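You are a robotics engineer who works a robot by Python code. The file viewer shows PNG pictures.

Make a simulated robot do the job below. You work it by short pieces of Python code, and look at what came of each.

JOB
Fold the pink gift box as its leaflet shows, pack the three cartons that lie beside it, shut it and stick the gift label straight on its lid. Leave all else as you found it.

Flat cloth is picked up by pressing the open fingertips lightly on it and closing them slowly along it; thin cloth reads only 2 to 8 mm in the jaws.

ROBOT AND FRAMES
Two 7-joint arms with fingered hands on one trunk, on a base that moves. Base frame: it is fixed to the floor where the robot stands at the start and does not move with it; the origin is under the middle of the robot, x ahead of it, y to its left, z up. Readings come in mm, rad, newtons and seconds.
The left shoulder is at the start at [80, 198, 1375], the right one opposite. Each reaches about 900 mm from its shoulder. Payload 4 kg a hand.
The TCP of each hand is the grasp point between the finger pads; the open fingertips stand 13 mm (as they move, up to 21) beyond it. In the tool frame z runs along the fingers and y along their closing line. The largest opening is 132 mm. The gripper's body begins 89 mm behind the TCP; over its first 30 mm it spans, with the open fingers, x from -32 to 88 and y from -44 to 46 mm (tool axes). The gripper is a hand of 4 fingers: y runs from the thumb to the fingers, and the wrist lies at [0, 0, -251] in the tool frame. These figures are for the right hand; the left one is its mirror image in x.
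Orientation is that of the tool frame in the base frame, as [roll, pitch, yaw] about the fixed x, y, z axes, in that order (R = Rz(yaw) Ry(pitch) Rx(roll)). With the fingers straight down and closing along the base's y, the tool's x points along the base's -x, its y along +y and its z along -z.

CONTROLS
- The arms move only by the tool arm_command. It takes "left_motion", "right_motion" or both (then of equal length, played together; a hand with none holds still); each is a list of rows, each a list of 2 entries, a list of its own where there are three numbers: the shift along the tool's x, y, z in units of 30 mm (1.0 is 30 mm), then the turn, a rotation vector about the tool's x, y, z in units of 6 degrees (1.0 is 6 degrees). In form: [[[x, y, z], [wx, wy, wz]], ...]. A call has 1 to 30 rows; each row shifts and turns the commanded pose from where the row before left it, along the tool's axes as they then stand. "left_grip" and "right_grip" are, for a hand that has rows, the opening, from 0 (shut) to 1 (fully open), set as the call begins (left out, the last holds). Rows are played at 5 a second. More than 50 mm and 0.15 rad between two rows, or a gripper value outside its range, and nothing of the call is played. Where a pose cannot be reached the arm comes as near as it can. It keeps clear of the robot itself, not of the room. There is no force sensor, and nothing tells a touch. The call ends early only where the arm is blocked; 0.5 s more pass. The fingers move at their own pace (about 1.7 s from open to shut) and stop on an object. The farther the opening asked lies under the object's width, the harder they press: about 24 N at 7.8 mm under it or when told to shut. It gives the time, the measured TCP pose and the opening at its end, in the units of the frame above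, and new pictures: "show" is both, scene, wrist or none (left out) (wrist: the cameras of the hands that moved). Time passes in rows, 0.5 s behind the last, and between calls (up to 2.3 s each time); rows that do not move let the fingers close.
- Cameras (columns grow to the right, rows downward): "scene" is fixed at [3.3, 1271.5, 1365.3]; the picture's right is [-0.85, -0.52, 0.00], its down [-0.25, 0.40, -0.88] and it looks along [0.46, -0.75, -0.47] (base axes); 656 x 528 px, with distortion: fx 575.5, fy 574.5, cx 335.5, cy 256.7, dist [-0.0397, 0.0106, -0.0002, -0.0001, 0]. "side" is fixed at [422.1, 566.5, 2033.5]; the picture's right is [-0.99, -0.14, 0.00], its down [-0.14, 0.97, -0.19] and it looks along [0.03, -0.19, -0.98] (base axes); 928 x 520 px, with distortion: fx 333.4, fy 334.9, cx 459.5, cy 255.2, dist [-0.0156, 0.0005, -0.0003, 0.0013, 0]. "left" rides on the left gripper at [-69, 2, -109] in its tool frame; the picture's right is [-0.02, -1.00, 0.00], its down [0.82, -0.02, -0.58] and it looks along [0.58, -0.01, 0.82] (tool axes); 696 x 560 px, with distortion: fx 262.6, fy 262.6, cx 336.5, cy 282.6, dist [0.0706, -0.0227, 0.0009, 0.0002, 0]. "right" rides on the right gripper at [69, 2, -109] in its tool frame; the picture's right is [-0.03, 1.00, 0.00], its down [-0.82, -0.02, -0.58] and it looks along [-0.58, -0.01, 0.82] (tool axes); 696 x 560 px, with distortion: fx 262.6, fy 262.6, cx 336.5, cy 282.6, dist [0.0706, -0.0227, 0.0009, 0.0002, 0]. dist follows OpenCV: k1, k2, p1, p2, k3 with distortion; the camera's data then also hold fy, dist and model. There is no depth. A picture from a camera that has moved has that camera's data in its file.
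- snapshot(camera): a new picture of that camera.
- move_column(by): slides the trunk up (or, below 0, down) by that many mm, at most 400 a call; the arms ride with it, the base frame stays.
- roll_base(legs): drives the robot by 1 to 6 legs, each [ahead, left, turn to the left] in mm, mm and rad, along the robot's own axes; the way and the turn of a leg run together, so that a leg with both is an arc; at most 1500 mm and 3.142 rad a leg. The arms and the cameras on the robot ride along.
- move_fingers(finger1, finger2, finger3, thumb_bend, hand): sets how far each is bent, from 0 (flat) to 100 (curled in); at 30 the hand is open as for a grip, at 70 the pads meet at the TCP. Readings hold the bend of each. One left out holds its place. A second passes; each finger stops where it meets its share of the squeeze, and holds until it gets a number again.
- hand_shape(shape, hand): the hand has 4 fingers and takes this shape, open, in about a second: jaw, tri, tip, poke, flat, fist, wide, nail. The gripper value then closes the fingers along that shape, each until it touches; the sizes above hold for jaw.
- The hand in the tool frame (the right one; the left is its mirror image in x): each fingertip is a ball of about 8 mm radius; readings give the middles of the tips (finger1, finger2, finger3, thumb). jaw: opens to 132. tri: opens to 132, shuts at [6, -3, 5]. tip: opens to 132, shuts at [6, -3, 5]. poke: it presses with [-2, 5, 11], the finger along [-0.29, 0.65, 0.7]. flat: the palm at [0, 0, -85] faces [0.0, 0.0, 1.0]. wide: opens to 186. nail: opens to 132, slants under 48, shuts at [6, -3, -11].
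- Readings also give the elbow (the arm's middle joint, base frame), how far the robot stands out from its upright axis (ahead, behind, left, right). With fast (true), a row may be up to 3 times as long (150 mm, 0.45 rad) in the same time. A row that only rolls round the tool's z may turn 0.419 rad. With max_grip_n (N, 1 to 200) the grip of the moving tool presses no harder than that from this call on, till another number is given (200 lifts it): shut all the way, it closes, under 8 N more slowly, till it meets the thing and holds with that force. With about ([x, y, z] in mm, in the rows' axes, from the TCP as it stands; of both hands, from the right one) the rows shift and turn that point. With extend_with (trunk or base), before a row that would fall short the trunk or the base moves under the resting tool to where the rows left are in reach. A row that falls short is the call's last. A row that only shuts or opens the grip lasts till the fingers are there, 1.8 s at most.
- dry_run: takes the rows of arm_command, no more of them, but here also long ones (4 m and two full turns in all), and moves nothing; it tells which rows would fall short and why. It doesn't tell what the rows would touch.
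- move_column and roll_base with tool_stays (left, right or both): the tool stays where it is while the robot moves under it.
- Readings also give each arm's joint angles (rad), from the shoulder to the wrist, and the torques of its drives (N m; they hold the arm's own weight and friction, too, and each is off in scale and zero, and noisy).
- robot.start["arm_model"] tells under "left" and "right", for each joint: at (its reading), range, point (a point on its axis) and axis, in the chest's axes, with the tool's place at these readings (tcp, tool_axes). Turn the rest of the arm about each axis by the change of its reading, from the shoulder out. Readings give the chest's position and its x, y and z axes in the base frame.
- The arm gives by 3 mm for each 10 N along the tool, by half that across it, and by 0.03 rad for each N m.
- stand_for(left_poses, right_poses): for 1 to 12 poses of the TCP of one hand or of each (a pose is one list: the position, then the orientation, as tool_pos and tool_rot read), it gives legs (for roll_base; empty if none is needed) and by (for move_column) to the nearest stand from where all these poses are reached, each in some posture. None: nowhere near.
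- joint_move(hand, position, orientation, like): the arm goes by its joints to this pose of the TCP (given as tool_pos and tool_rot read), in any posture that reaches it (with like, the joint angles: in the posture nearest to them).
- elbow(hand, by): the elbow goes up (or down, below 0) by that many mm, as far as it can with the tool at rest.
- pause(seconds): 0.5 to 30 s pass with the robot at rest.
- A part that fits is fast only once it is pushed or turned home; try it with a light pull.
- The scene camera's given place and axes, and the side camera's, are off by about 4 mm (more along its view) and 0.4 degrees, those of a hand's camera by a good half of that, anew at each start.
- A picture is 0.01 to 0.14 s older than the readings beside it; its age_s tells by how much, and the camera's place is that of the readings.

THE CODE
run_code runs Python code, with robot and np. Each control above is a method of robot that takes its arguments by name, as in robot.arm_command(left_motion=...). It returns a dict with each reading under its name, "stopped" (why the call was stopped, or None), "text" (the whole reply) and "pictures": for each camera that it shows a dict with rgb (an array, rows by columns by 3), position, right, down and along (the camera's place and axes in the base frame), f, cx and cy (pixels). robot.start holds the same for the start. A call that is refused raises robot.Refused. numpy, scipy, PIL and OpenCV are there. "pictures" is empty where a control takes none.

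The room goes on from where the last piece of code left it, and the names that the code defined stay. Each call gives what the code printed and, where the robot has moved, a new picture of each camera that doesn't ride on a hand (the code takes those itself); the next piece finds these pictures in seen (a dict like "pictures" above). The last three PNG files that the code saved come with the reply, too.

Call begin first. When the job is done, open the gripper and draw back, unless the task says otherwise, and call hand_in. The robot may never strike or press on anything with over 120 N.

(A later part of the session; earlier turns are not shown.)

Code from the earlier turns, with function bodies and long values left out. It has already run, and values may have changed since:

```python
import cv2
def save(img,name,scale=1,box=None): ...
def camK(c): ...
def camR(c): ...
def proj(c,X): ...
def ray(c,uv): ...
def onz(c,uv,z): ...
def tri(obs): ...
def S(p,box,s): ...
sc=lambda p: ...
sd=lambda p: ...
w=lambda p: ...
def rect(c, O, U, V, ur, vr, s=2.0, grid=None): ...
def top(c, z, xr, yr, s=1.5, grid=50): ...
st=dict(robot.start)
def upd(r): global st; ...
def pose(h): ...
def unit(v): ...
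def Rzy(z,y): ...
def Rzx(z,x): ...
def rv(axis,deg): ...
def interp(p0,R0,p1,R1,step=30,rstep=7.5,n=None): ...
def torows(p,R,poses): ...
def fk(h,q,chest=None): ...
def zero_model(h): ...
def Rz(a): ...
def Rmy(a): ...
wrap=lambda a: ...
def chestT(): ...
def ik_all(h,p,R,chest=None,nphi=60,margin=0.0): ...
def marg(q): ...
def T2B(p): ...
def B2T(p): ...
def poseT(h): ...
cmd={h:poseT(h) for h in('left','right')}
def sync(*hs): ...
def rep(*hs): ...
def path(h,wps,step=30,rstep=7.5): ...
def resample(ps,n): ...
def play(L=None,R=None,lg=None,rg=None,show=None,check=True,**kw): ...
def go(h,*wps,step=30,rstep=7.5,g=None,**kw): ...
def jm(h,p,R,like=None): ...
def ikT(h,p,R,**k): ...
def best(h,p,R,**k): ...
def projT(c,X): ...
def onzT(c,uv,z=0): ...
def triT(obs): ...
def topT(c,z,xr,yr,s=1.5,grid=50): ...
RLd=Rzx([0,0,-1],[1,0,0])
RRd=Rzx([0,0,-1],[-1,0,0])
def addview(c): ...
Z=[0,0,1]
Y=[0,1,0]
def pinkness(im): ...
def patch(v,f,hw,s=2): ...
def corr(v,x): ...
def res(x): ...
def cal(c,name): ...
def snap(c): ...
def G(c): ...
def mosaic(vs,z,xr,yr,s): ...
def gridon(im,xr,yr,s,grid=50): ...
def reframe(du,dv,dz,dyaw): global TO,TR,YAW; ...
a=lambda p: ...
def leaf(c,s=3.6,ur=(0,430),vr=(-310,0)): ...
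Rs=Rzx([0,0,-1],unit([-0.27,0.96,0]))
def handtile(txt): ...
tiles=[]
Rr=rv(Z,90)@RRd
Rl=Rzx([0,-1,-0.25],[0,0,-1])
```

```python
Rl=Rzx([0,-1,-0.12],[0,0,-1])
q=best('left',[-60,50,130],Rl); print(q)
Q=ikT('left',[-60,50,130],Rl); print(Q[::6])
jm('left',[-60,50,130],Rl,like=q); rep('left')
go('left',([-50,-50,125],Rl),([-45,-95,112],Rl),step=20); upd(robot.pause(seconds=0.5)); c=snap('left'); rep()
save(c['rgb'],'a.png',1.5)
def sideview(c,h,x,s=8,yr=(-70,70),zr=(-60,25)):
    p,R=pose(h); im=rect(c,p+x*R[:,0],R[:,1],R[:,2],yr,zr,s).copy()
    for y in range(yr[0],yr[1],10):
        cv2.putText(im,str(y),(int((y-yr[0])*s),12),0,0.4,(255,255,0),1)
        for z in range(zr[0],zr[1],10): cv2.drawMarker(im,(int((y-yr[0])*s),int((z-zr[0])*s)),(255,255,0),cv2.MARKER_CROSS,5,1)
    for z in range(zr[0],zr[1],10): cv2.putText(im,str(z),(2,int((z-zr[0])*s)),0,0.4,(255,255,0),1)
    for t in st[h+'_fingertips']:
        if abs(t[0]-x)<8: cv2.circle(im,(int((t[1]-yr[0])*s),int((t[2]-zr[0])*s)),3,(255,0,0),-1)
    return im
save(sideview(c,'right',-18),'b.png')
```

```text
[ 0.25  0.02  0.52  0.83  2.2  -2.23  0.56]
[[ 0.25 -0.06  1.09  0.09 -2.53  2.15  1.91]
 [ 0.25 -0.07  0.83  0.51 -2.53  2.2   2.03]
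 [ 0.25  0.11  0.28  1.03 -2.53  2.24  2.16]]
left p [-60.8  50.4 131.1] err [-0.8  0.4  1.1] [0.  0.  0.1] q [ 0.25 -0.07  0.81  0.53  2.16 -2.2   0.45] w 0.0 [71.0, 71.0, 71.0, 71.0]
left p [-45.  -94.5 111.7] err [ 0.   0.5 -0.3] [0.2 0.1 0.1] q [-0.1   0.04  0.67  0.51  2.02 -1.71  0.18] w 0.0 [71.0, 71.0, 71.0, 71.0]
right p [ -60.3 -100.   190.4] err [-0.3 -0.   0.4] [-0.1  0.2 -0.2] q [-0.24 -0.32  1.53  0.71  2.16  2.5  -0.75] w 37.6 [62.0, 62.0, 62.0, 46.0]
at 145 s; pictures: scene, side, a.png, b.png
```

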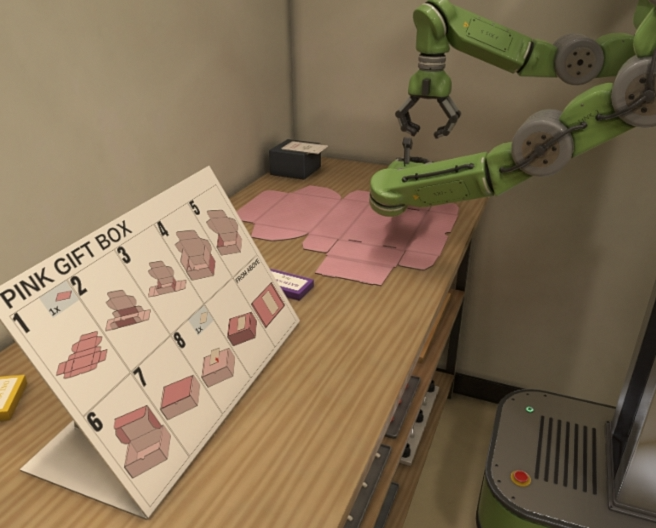

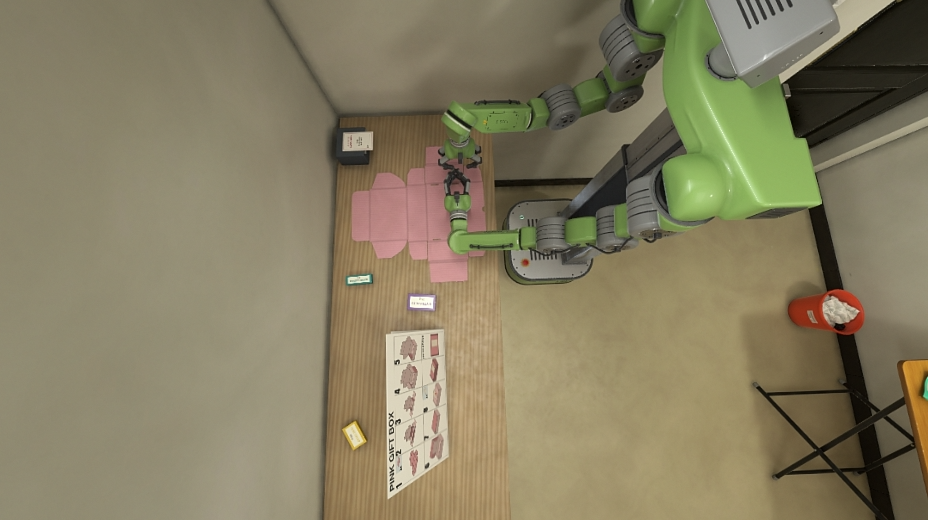

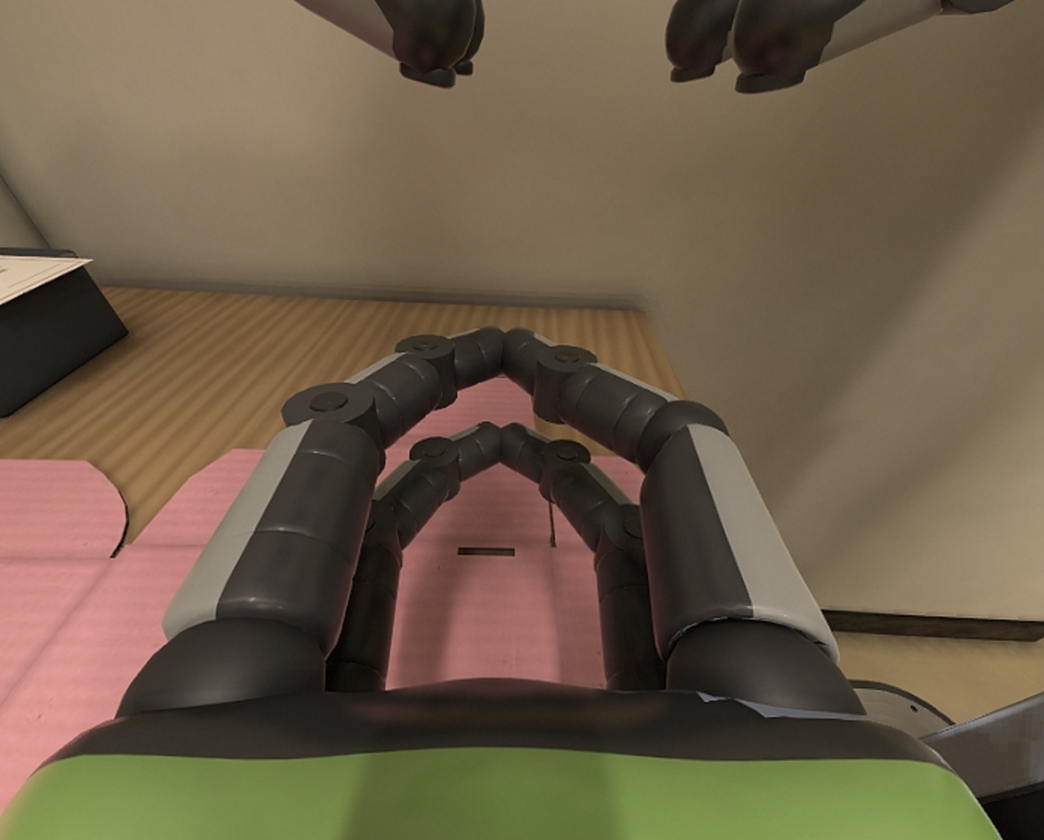

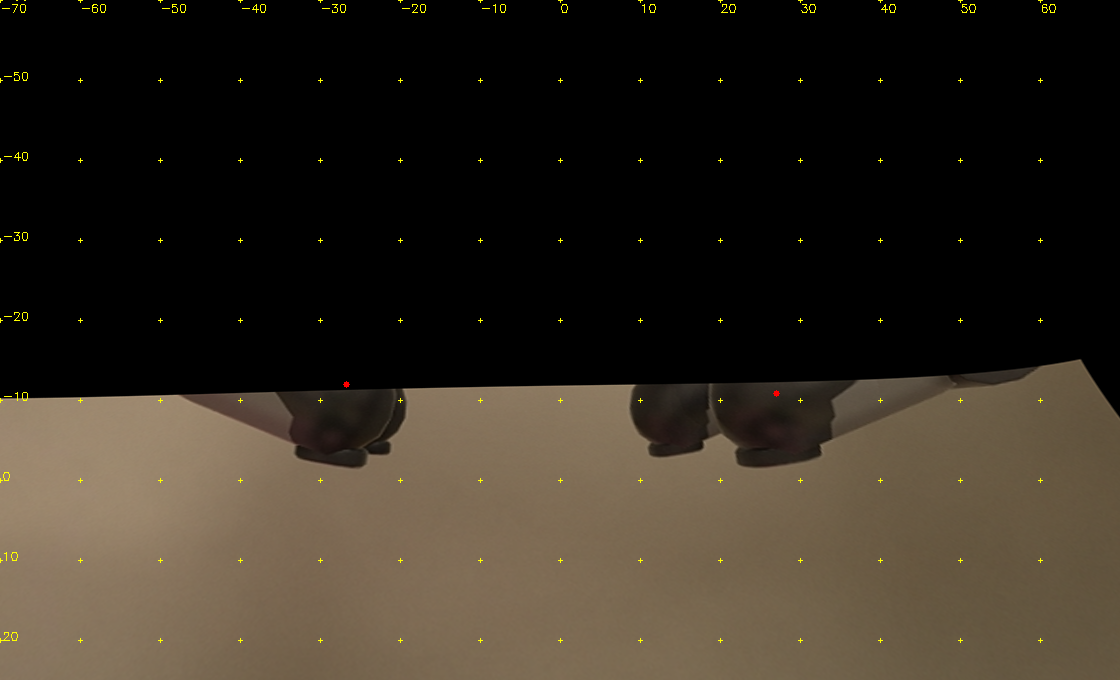

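```python
Rl2=Rzx([0,-1,0.25],[0,0,-1])
go('left',([-60,-70,140],Rl2),step=15); upd(robot.pause(seconds=0.5)); c=snap('left'); rep()
a=sideview(c,'right',-18,s=8,yr=(-80,80),zr=(-50,25))
upd(robot.hand_shape(shape='jaw',hand='right')); play(R=[cmd['right']]*10,rg=0.1); c=snap('left'); print(st['right_fingertips'],st['right_width'])
b=sideview(c,'right',-18,s=8,yr=(-80,80),zr=(-50,25))
save(np.vstack([a,b]),'a.png')
```

```text
left p [-60.  -70.3 140.9] err [ 0.  -0.3  0.9] [ 0.  -0.   0.1] q [-0.06  0.24  0.41  0.31  2.49 -2.03  0.07] w 0.0 [71.0, 71.0, 71.0, 71.0]
right p [ -60.2 -100.1  190.4] err [-0.2 -0.1  0.4] [-0.2  0.2 -0.2] q [-0.24 -0.32  1.51  0.72  2.17  2.48 -0.74] w 37.6 [62.0, 62.0, 62.0, 46.0]
[[18.0, 15.1, 5.5], [-17.3, 14.8, 4.6], [-18.5, -14.7, 5.4], [18.5, -14.9, 5.8]] 13.4
at 153 s; pictures: scene, side, a.png
```

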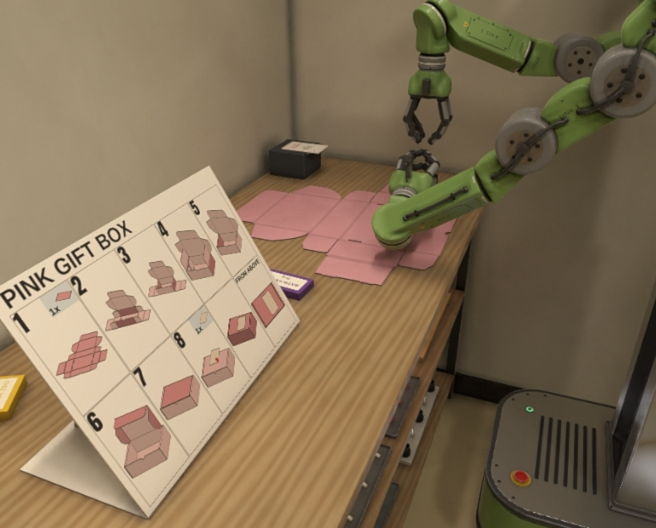

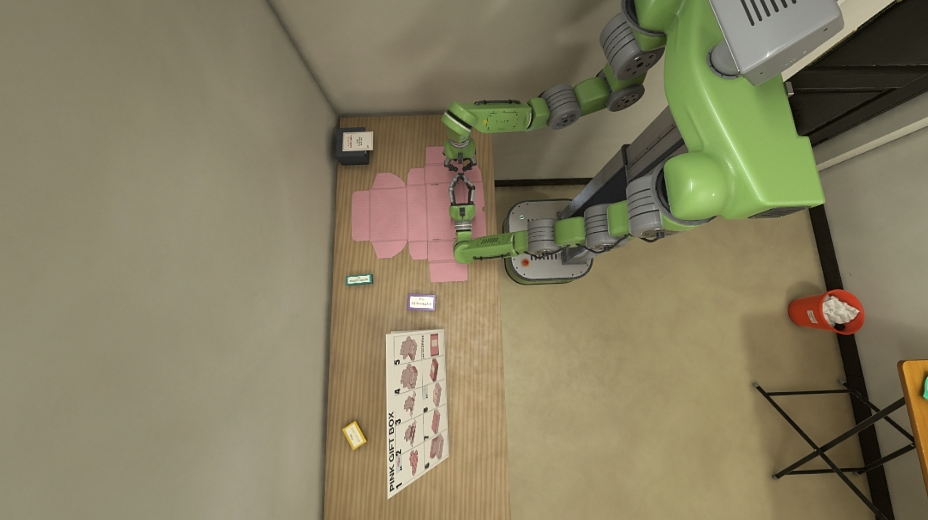

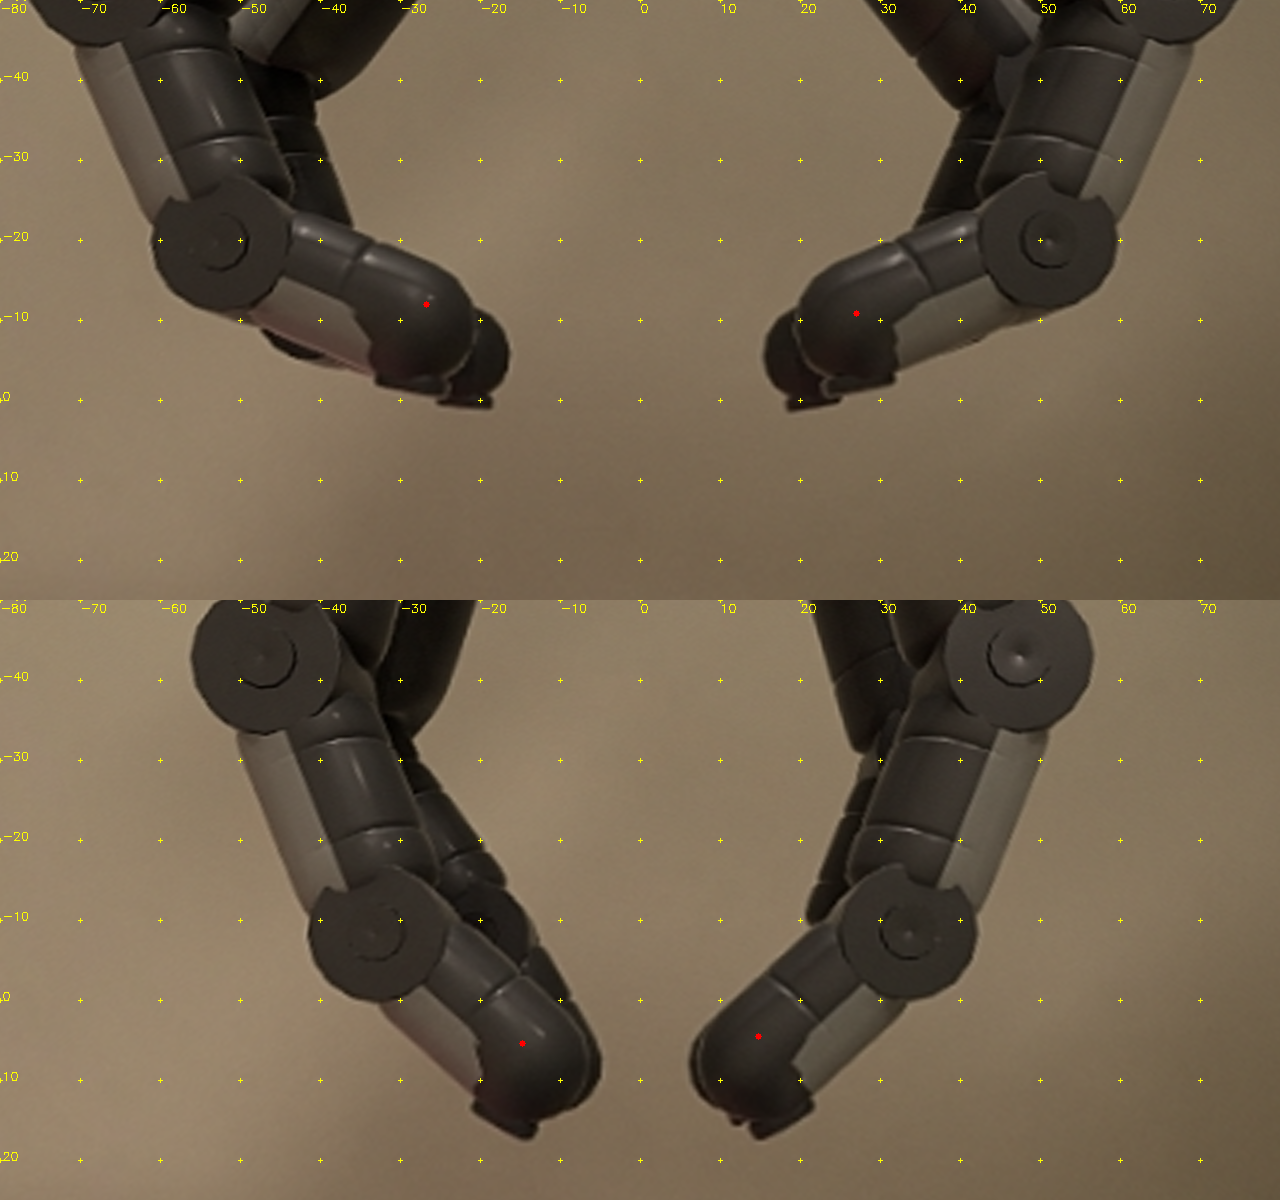

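```python
go('left',([-60,100,140],Rl))
RLs=rv(Z,-90)@RLd   # camera on the +v side, y along u
q=best('left',[-20,120,150],RLd); print(q, best('left',[0,50,20],RLd))
jm('left',[-20,120,150],RLd,like=[-0.19,-0.1,1.0,0.9,0.9,-2.3,-0.5]); rep('left')
go('left',([0,50,40],RLd),g=0.5); 
def tips(h):
    p,R=poseT(h); return np.array(st[h+'_fingertips'])@R.T+p
for z in [24,21,19,18,17,16,15,14,13]:
    go('left',([0,50,z],None)); print(z,poseT('left')[0].round(1),np.array(st['left_fingertips'])[:,1:].ravel(),st['left_joint torques'])
```

```text
[-0.17 -0.11  1.17  0.81  2.23  2.4   0.84] [-0.31  0.26  0.43  0.94  0.65 -1.99 -0.6 ]
left p [-20.3 119.6 149.9] err [-0.3 -0.4 -0.1] [-0.1  0.2 -0.2] q [-0.17 -0.07  1.03  0.93  0.93 -2.42 -0.46] w 0.0 [71.0, 71.0, 71.0, 71.0]
24 [ 0.6 48.6 24.3] [ 41.3   5.4  41.    4.4 -40.6   5.1 -41.1   5.3] [0.28, 12.44, 11.11, 5.64, -0.04, 0.15, 0.02]
21 [ 0.2 49.4 21.5] [ 41.3   5.4  41.    4.4 -40.6   5.1 -41.1   5.3] [0.41, 12.71, 11.23, 5.76, 0.06, -0.01, 0.08]
19 [ 0.  50.5 19.1] [ 41.3   5.4  41.    4.4 -40.6   5.1 -41.1   5.3] [0.17, 13.41, 11.02, 5.48, -0.04, 0.12, 0.02]
18 [ 0.2 50.2 18. ] [ 41.3   5.4  41.    4.4 -40.6   5.1 -41.1   5.3] [-0.06, 13.4, 10.92, 5.43, -0.03, 0.14, 0.02]
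17 [ 0.2 49.5 17.1] [ 41.3   5.4  41.    4.4 -40.6   5.1 -41.1   5.3] [0.31, 12.69, 11.05, 5.8, -0.03, 0.14, 0.02]
16 [-0.  50.1 16.3] [ 41.3   5.4  41.    4.4 -40.6   5.1 -41.1   5.3] [-0.08, 13.35, 10.96, 5.46, -0.05, 0.13, 0.04]
15 [-0.8 50.9 15.9] [ 41.3   5.4  41.    4.4 -40.6   5.1 -41.1   5.3] [0.29, 12.67, 10.98, 5.72, -0.03, 0.15, 0.02]
14 [ 0.2 50.5 16.1] [ 41.3   5.4  41.    4.4 -40.7   4.9 -41.1   5.3] [0.07, 12.51, 9.89, 4.97, -0.04, 0.07, 0.02]
13 [ 0.3 50.5 16. ] [ 41.3   5.4  41.    4.4 -41.6   4.9 -41.1   5.3] [0.64, 11.14, 9.38, 4.94, -0.11, 0.25, 0.03]
at 164 s; pictures: scene, side
```

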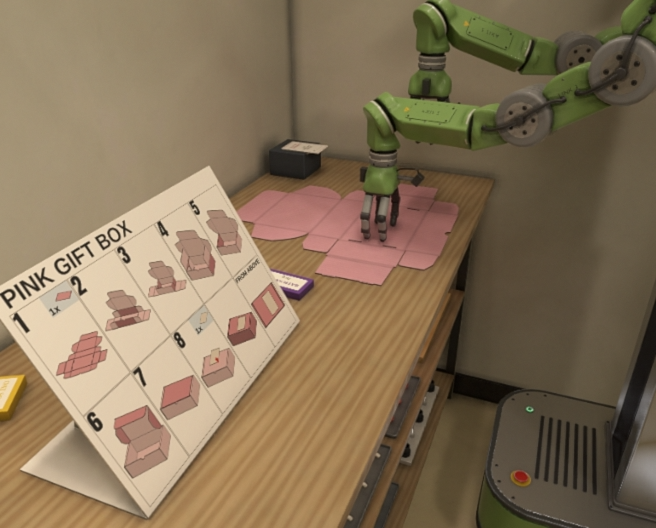

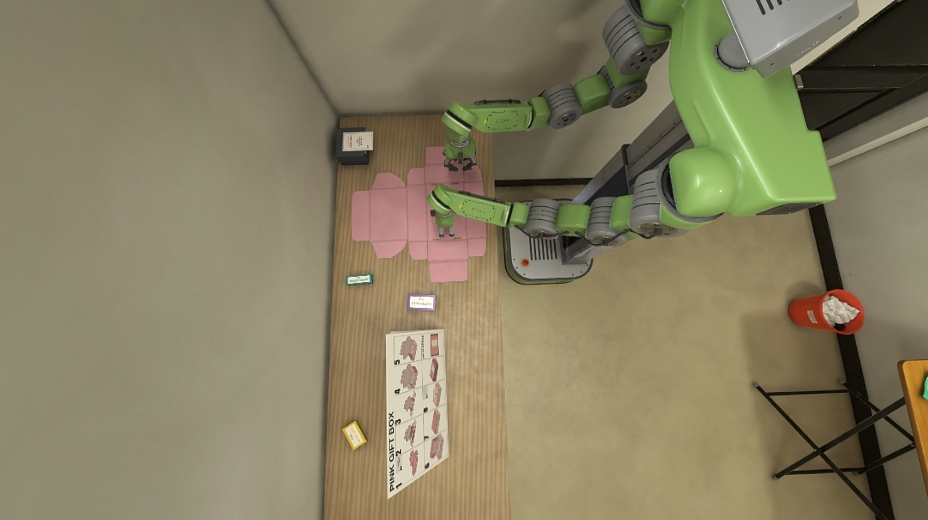

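```python
go('left',([0,50,11],None))
def at(target,R,pt): return (np.asarray(target,float)-R@np.asarray(pt,float),R)
def where(h,pt): p,R=poseT(h); return p+R@np.asarray(pt,float)
def fingers(h,f=None,t=None,f1=None,f2=None,f3=None,th=None,wait=0.0):
    a={}
    for k,v in(('finger1',f if f1 is None else f1),('finger2',f if f2 is None else f2),('finger3',t if f3 is None else f3),('thumb_bend',t if th is None else th)):
        if v is not None: a[k]=v
    r=upd(robot.move_fingers(hand=h,**a))
    if wait: r=upd(robot.pause(seconds=wait))
    return r
fingers('right',66,15,wait=0.5); print(st['right_fingertips'])
NAIL=[0,14,16]
Rn=rv(Y,-22)@rv(Z,90)@RRd; print(Rn)
go('right',at([-162,-50,60],Rn,NAIL),at([-162,-50,8],Rn,NAIL),step=25)
for z in [4,2,1,0,-1,-2,-3]:
    go('right',at([-162,-50,z],Rn,NAIL)); print(z,where('right',NAIL).round(1),np.array(st['right_fingertips'])[:2,1:].ravel(),st['right_joint torques'])
c=snap('right'); save(c['rgb'],'a.png',2)
```

```text
[[18.0, 15.1, 5.5], [-17.3, 14.8, 4.6], [-17.5, -80.6, 1.4], [18.5, -86.4, 0.2]]
[[-0.   -0.93  0.37]
 [-1.    0.    0.  ]
 [-0.   -0.37 -0.93]]
4 [-163.4  -49.     4.9] [15.1  5.5 14.8  4.6] [-0.93, 2.02, 9.77, 5.53, -0.17, -0.41, 0.09]
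2 [-161.1  -49.1    4.2] [15.1  5.5 14.8  4.6] [-1.18, 2.7, 9.84, 5.15, -0.36, -0.3, 0.12]
1 [-163.   -50.4    1.3] [15.1  5.5 14.8  4.6] [-0.15, 2.23, 9.86, 5.45, -0.14, -0.41, 0.1]
0 [-162.8  -49.9    0.9] [15.1  5.5 14.8  4.6] [-0.52, 2.27, 9.72, 5.37, -0.21, -0.4, 0.02]
-1 [-162.1  -48.5   -0.3] [15.1  5.5 14.8  4.6] [-0.6, 2.07, 9.76, 5.7, -0.22, -0.35, 0.04]
-2 [-162.8  -49.3    0.3] [15.1  5.5 14.8  4.6] [-0.29, 2.21, 9.6, 5.73, -0.12, -0.46, 0.04]
-3 [-162.   -49.1   -1.6] [15.1  5.5 14.8  4.6] [0.03, 1.63, 9.44, 5.82, -0.11, -0.44, 0.05]
at 173 s; pictures: scene, side, a.png
```

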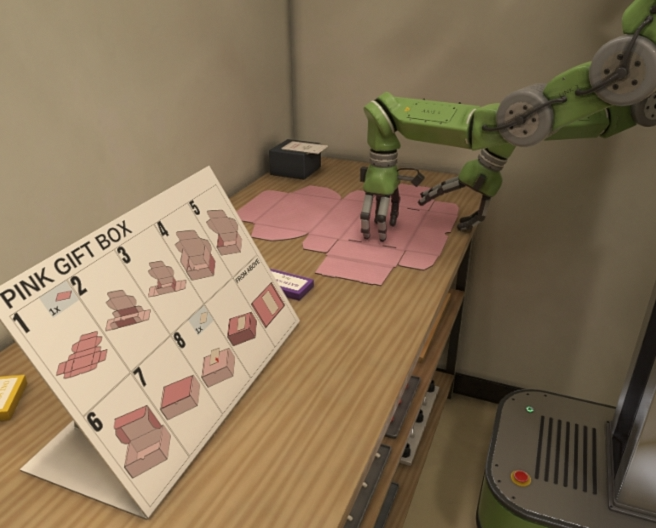

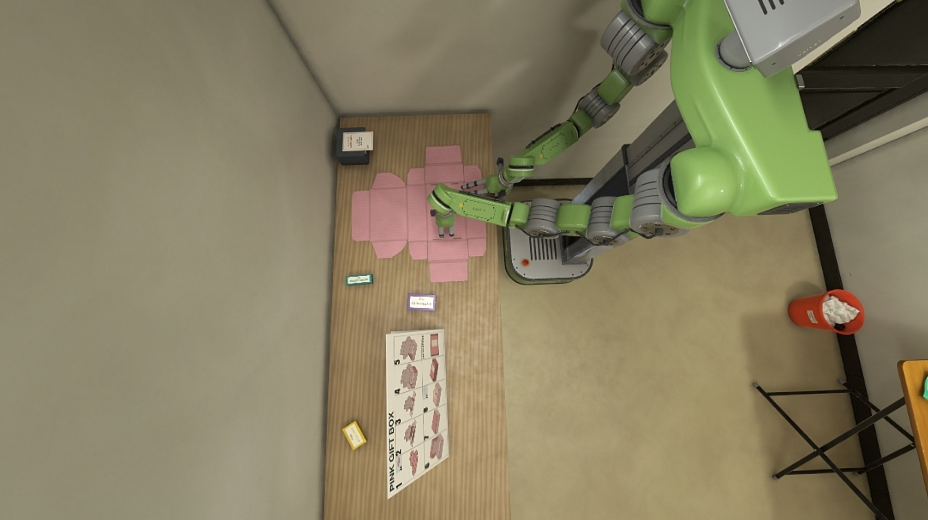

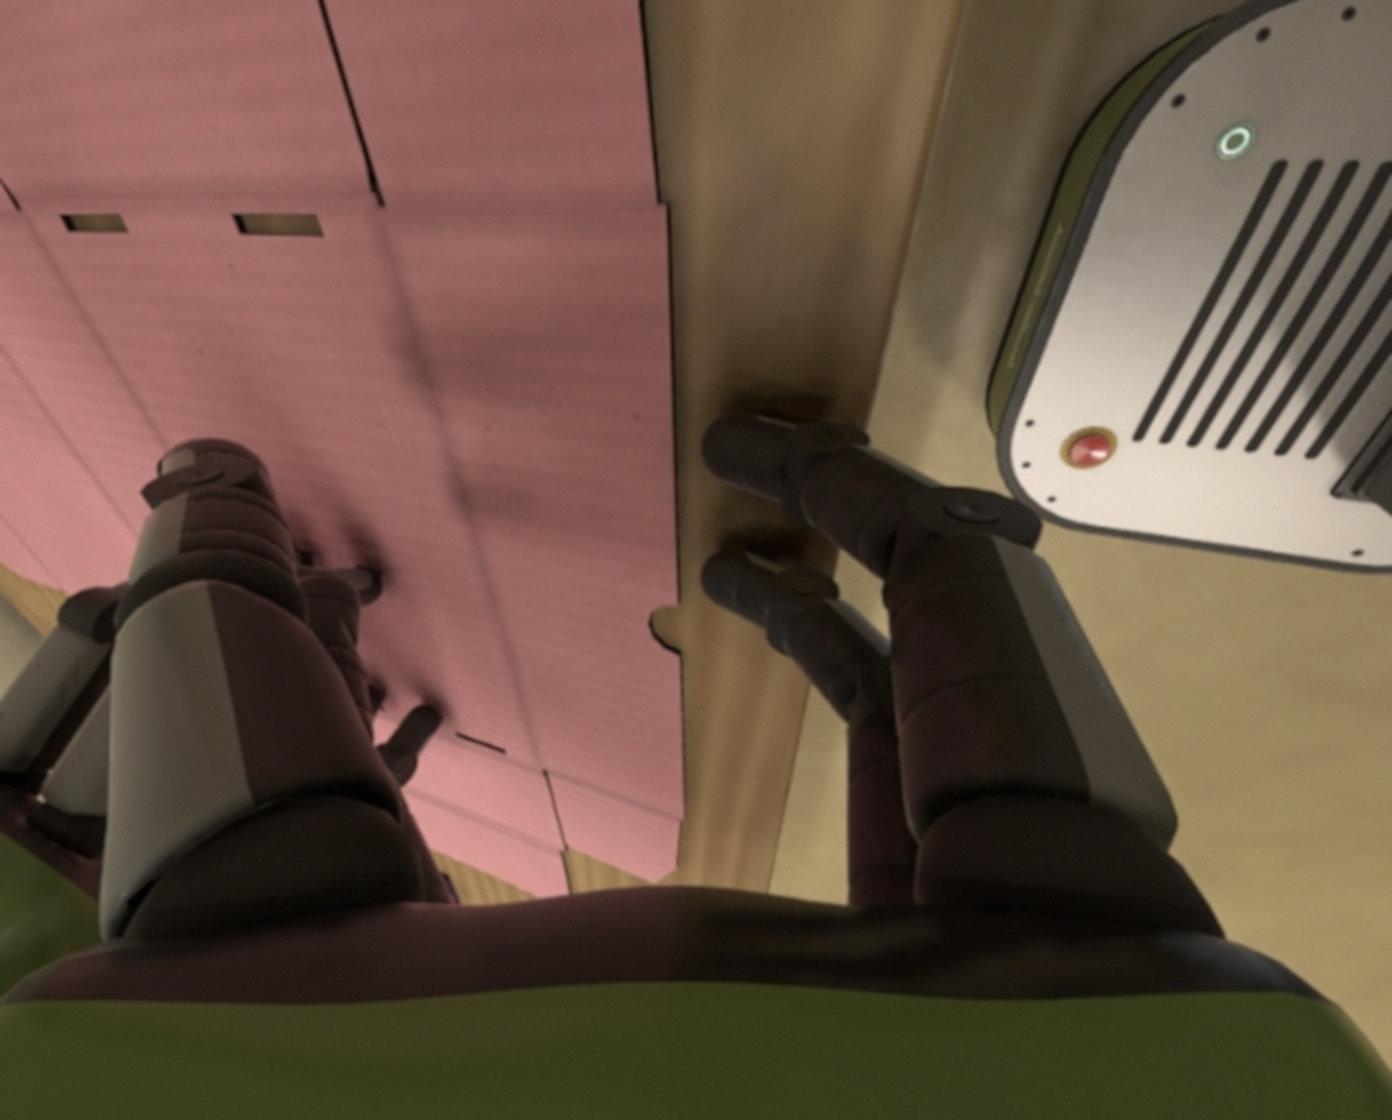

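```python
for z in [-4,-5,-6]:
    go('right',at([-162,-50,z],Rn,NAIL)); print(z,where('right',NAIL).round(1),np.array(st['right_fingertips'])[:2,1:].ravel(),st['right_joint torques'])
```

```text
-4 [-163.   -50.4   -1.7] [15.1  5.5 14.8  4.6] [-0.65, 1.86, 9.69, 5.44, -0.22, -0.39, 0.04]
-5 [-162.5  -50.6   -3.6] [15.1  5.5 14.8  4.6] [-0.43, 2.13, 9.69, 5.77, -0.27, -0.37, 0.03]
-6 [-162.1  -49.1   -4.1] [14.2  5.4 14.2  4.8] [-0.01, 1.66, 8.85, 4.71, -0.28, -0.26, 0.06]
at 175 s; pictures: scene, side
```

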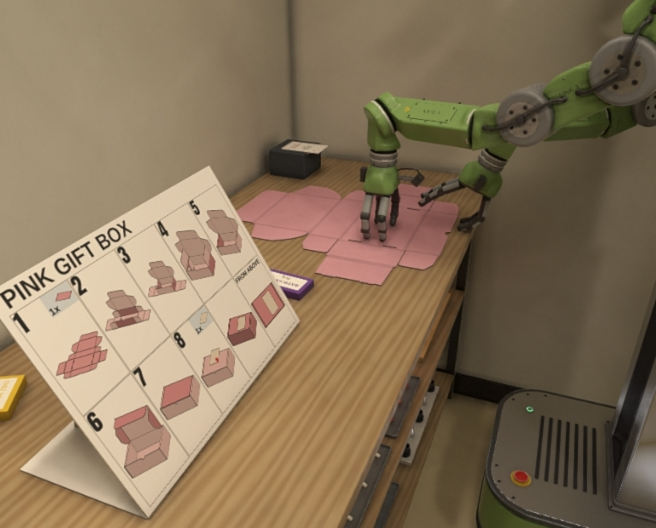

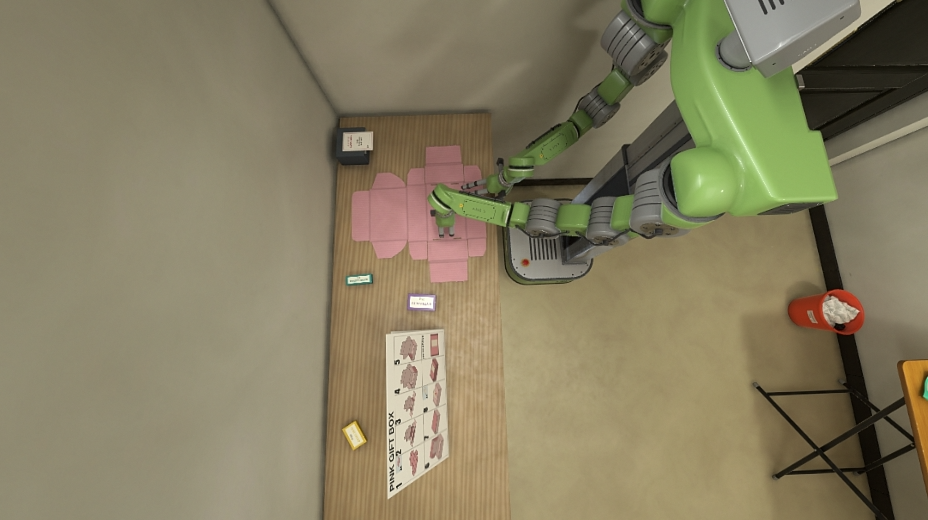

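```python
for u in [-155,-152,-150,-148,-146,-144]:
    go('right',at([u,-50,-6.5],Rn,NAIL)); print(u,where('right',NAIL).round(1),np.array(st['right_fingertips'])[:2,1:].ravel(),st['right_joint torques'])
c=snap('right'); save(c['rgb'],'a.png',3,(200,100,520,400))
save(snap('scene')['rgb'],'b.png',5,(340,150,520,300))
```

```text
-155 [-155.2  -49.2   -3. ] [14.9  4.2 15.1  5.9] [-0.2, 2.62, 8.82, 4.51, -0.05, -0.43, 0.11]
-152 [-153.3  -49.3   -2.7] [15.1  5.2 15.1  5.9] [-0.35, 2.12, 8.56, 4.73, -0.22, -0.46, 0.06]
-150 [-151.8  -49.4   -3.3] [15.1  5.2 15.1  5.9] [-0.13, 2.58, 8.89, 4.49, -0.11, -0.41, 0.05]
-148 [-149.2  -50.6   -3.4] [15.1  5.2 15.1  5.9] [-0.39, 2.51, 8.95, 4.57, -0.29, -0.48, 0.09]
-146 [-147.2  -49.3   -2.4] [14.7  5.  15.2  5.2] [0.63, 3.33, 9.71, 5.12, -0.66, -0.97, 0.11]
-144 [-146.8  -49.7   -4.3] [12.5  5.1 14.   4.4] [-0.19, 3.59, 9.96, 5.03, -0.62, -1.01, 0.13]
at 179 s; pictures: scene, side, a.png, b.png
```

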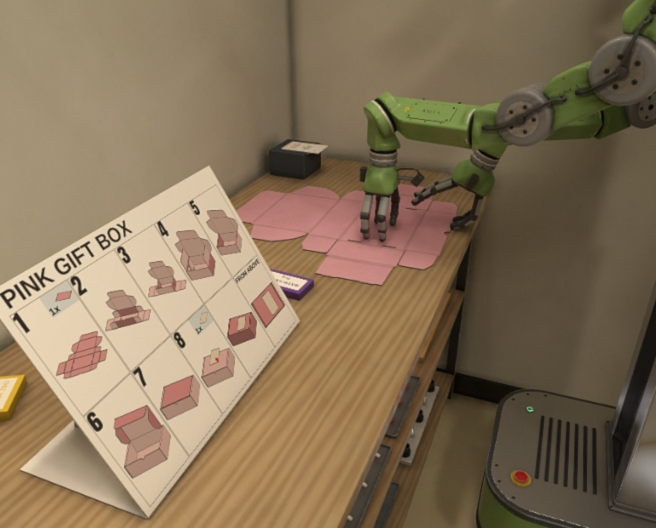

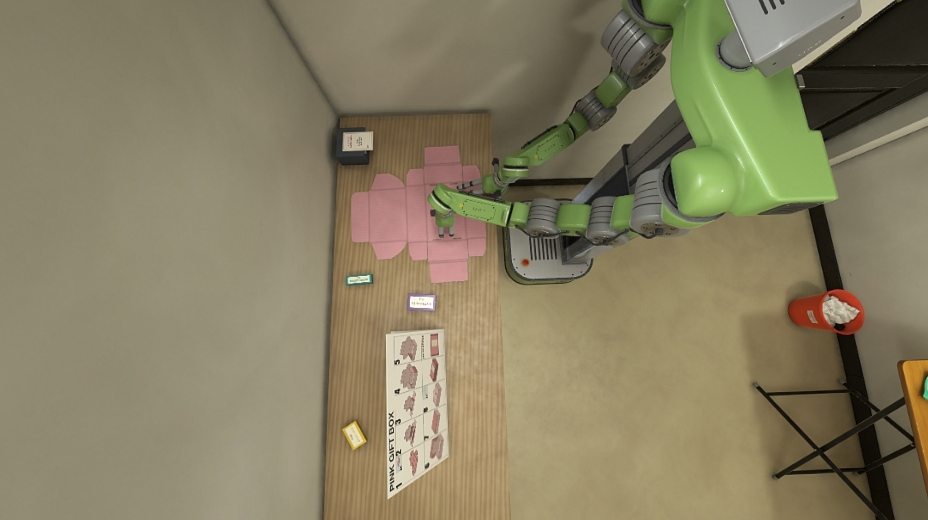

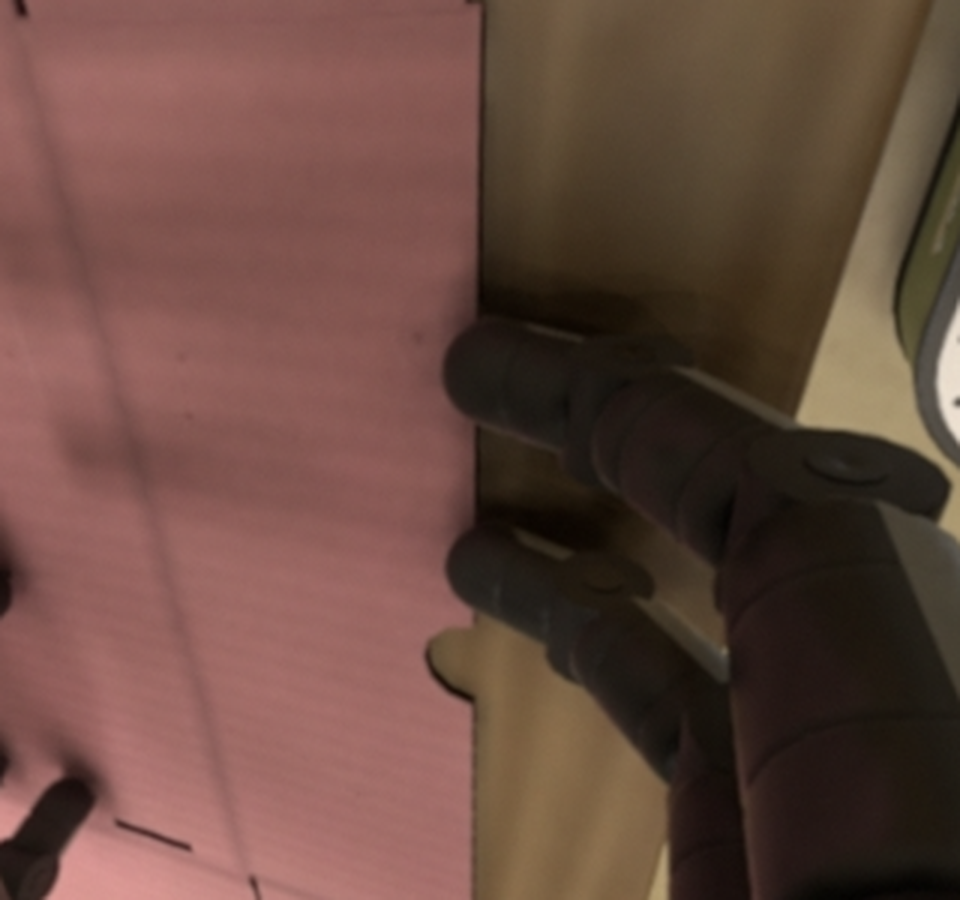

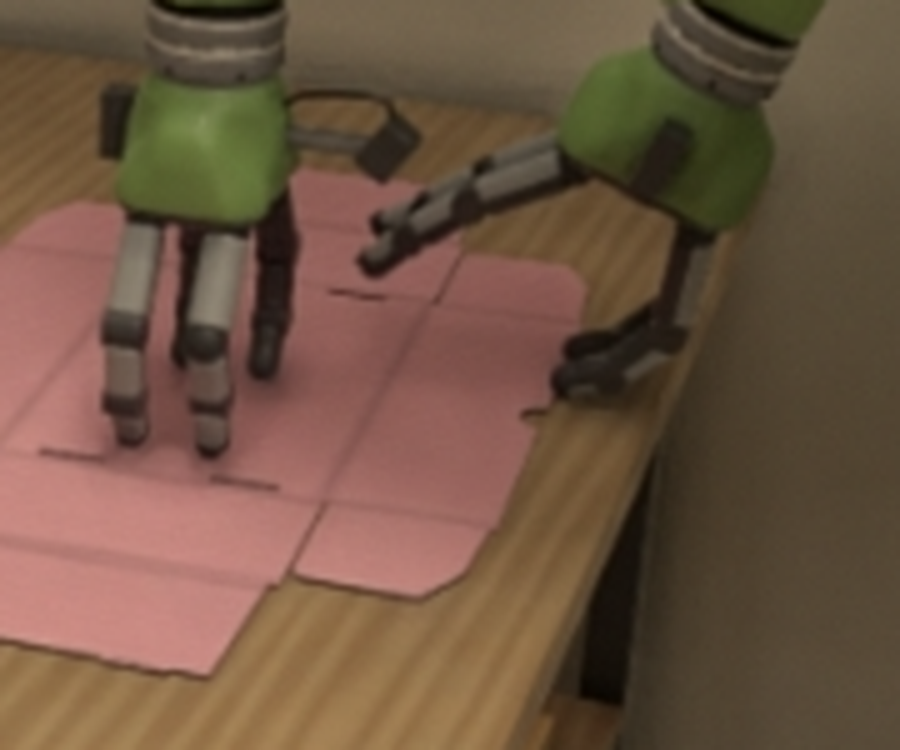

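```python
def arcF(th,r=72.5,hu=-72,hz=-3): return [hu-r*np.cos(np.radians(th)),-50,hz+r*np.sin(np.radians(th))]
go('right',*[at(arcF(t),Rn,NAIL) for t in (-1,1,3,5,7,9,12,15)]); print(where('right',NAIL).round(1),st['right_joint torques'])
c=snap('right'); save(c['rgb'],'a.png',3,(200,100,520,400))
save(snap('scene')['rgb'],'b.png',5,(340,150,520,300))
```

```text
[-142.3  -49.4   17.2] [-0.55, 2.82, 10.03, 5.02, -0.18, -0.39, 0.1]
at 181 s; pictures: scene, side, a.png, b.png
```

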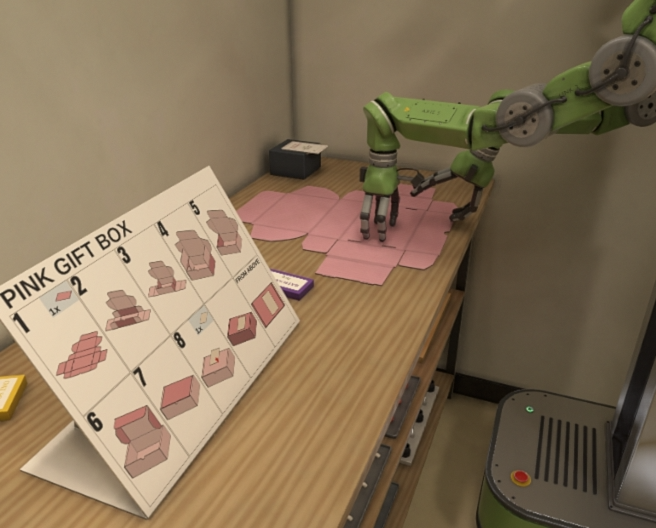

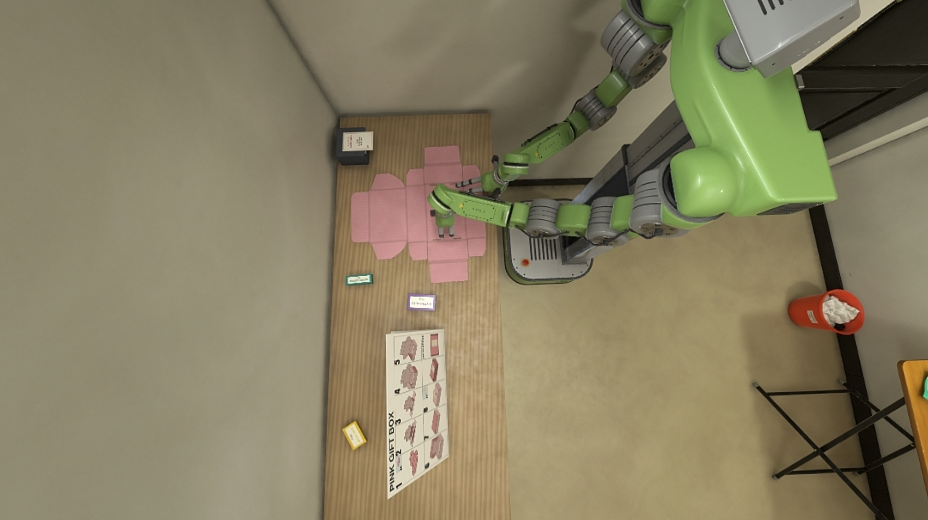

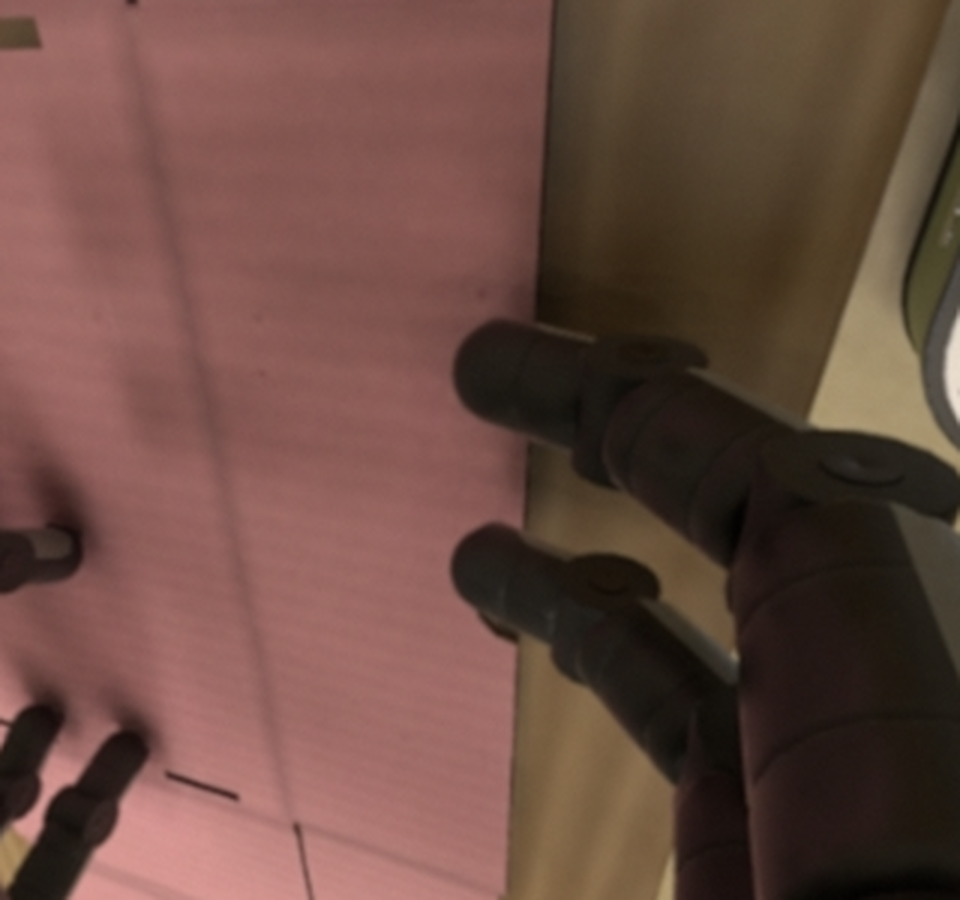

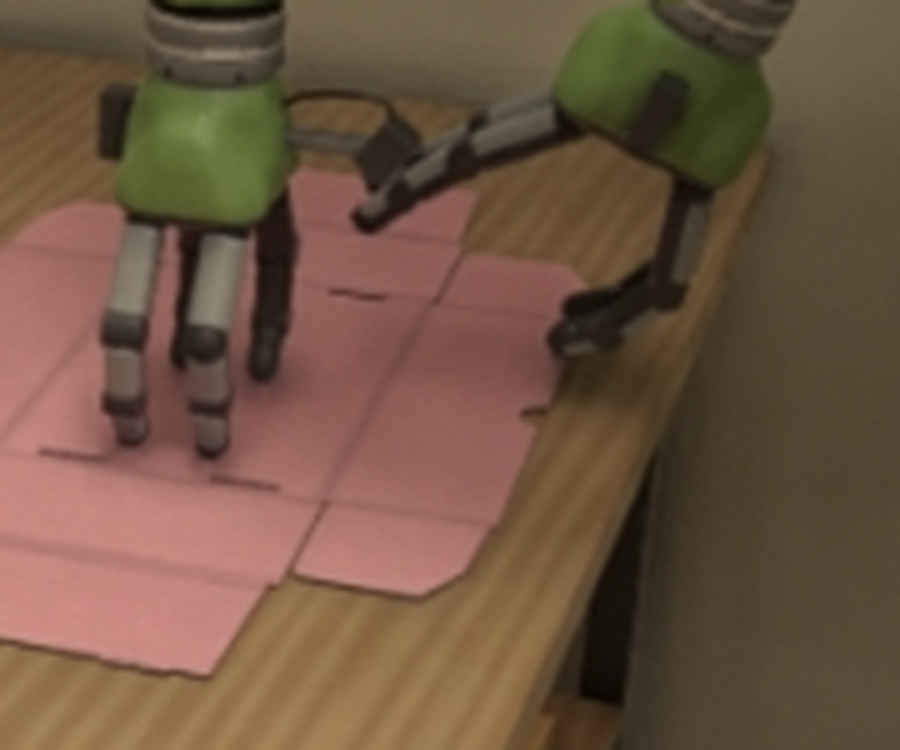

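```python
go('right',at([-200,-170,80],Rn,NAIL))
go('left',([0,50,35],None)); go('left',([10,0,35],None),g=1.0); play(L=[cmd['left']]*3)
go('left',([10,0,20],None))
for z in [15,13,11,9]:
    go('left',([10,0,z],None)); print(z,poseT('left')[0].round(1),np.array(st['left_fingertips'])[:,1:].ravel(),st['left_joint torques'])
go('left',([-30,0,9],None),step=6); rep('left')
save(topT(snap('left'),1,(-200,400),(-330,330),1.5),'a.png')
```

```text
15 [ 9.9  0.6 15.4] [ 74.5   4.7  73.9   4.9 -74.4   5.9 -73.7   4.6] [0.02, 13.83, 11.52, 5.71, 0.01, 0.0, 0.08]
13 [ 8.9  0.4 14.5] [ 74.5   4.7  73.9   4.9 -74.4   5.9 -73.7   4.6] [0.53, 13.9, 11.15, 5.41, 0.03, -0.03, 0.07]
11 [10.2  0.7 12.7] [ 74.5   4.7  73.9   4.9 -74.4   5.9 -73.7   4.6] [-0.14, 12.73, 9.88, 5.03, -0.06, 0.18, 0.06]
9 [10.4  0.4 12.4] [ 74.5   4.7  73.9   4.9 -74.4   5.9 -73.7   4.6] [0.34, 12.6, 9.03, 4.11, -0.01, 0.31, 0.02]
left p [-28.2  -1.1  12.7] err [ 1.8 -1.1  3.7] [-0.  -0.3 -0.1] q [-0.43  0.16  0.65  0.73  0.59 -1.86 -0.55] w 131.5 [30.0, 30.0, 30.0, 30.0]
at 190 s; pictures: scene, side, a.png
```

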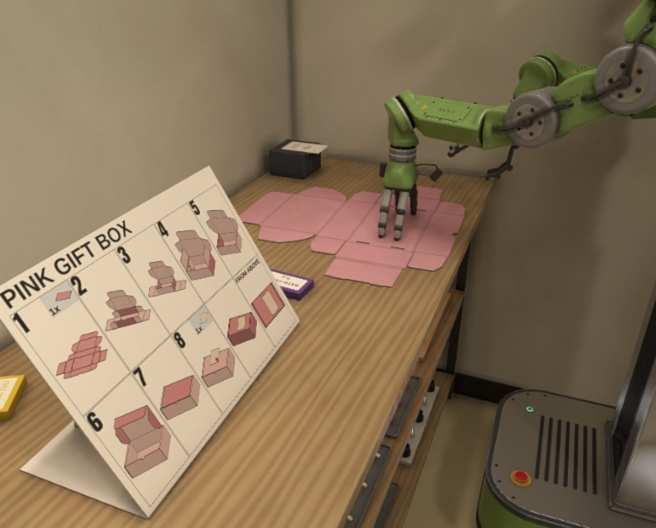

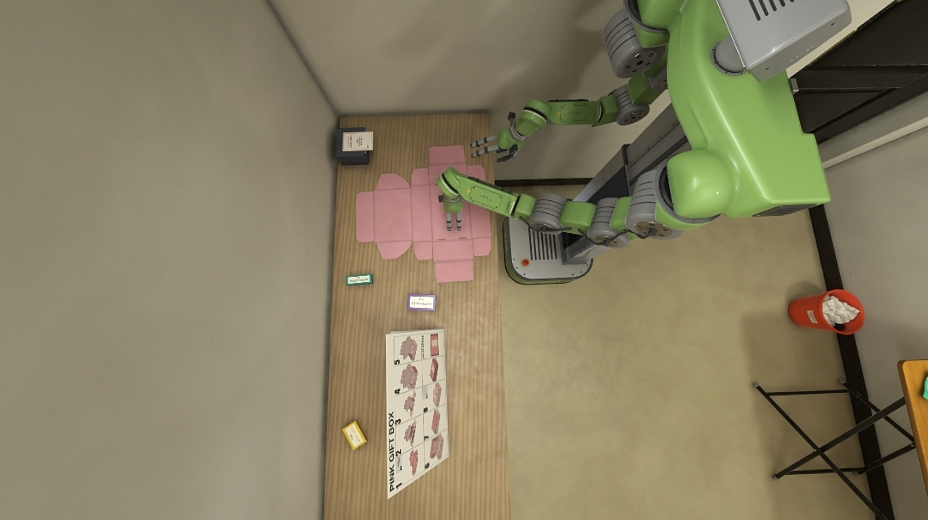

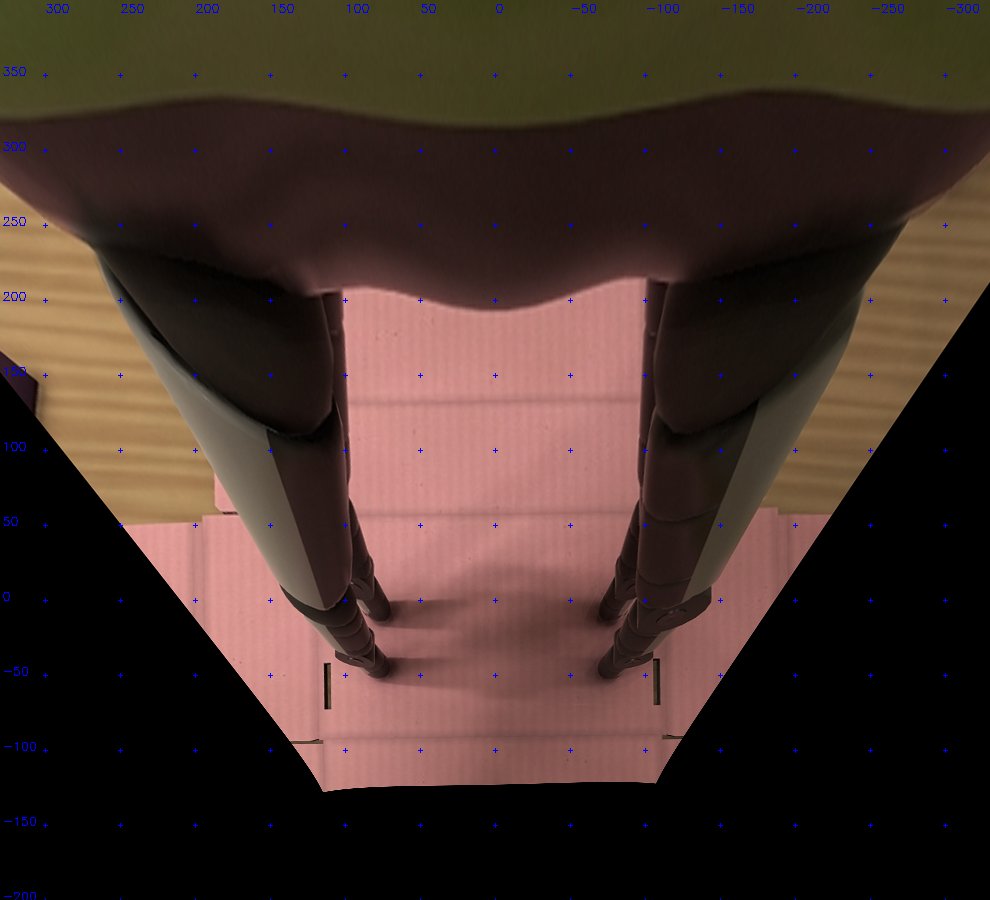

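```python
go('left',([-30,0,25],None),([10,0,25],None),([10,0,14],None)); go('left',([10,0,5],None),step=3)
go('left',([-30,0,5],None),step=4); rep('left'); print(st['left_joint torques'])
save(topT(snap('left'),0.5,(-200,200),(-230,230),2),'a.png')
```

```text
left p [-25.3  -1.5  11.6] err [ 4.7 -1.5  6.6] [-0.  -0.5 -0.1] q [-0.42  0.17  0.65  0.71  0.58 -1.84 -0.55] w 131.0 [30.0, 29.0, 30.0, 30.0]
[-0.43, 6.59, 4.97, 1.45, 0.42, -0.31, 0.11]
at 194 s; pictures: scene, side, a.png
```

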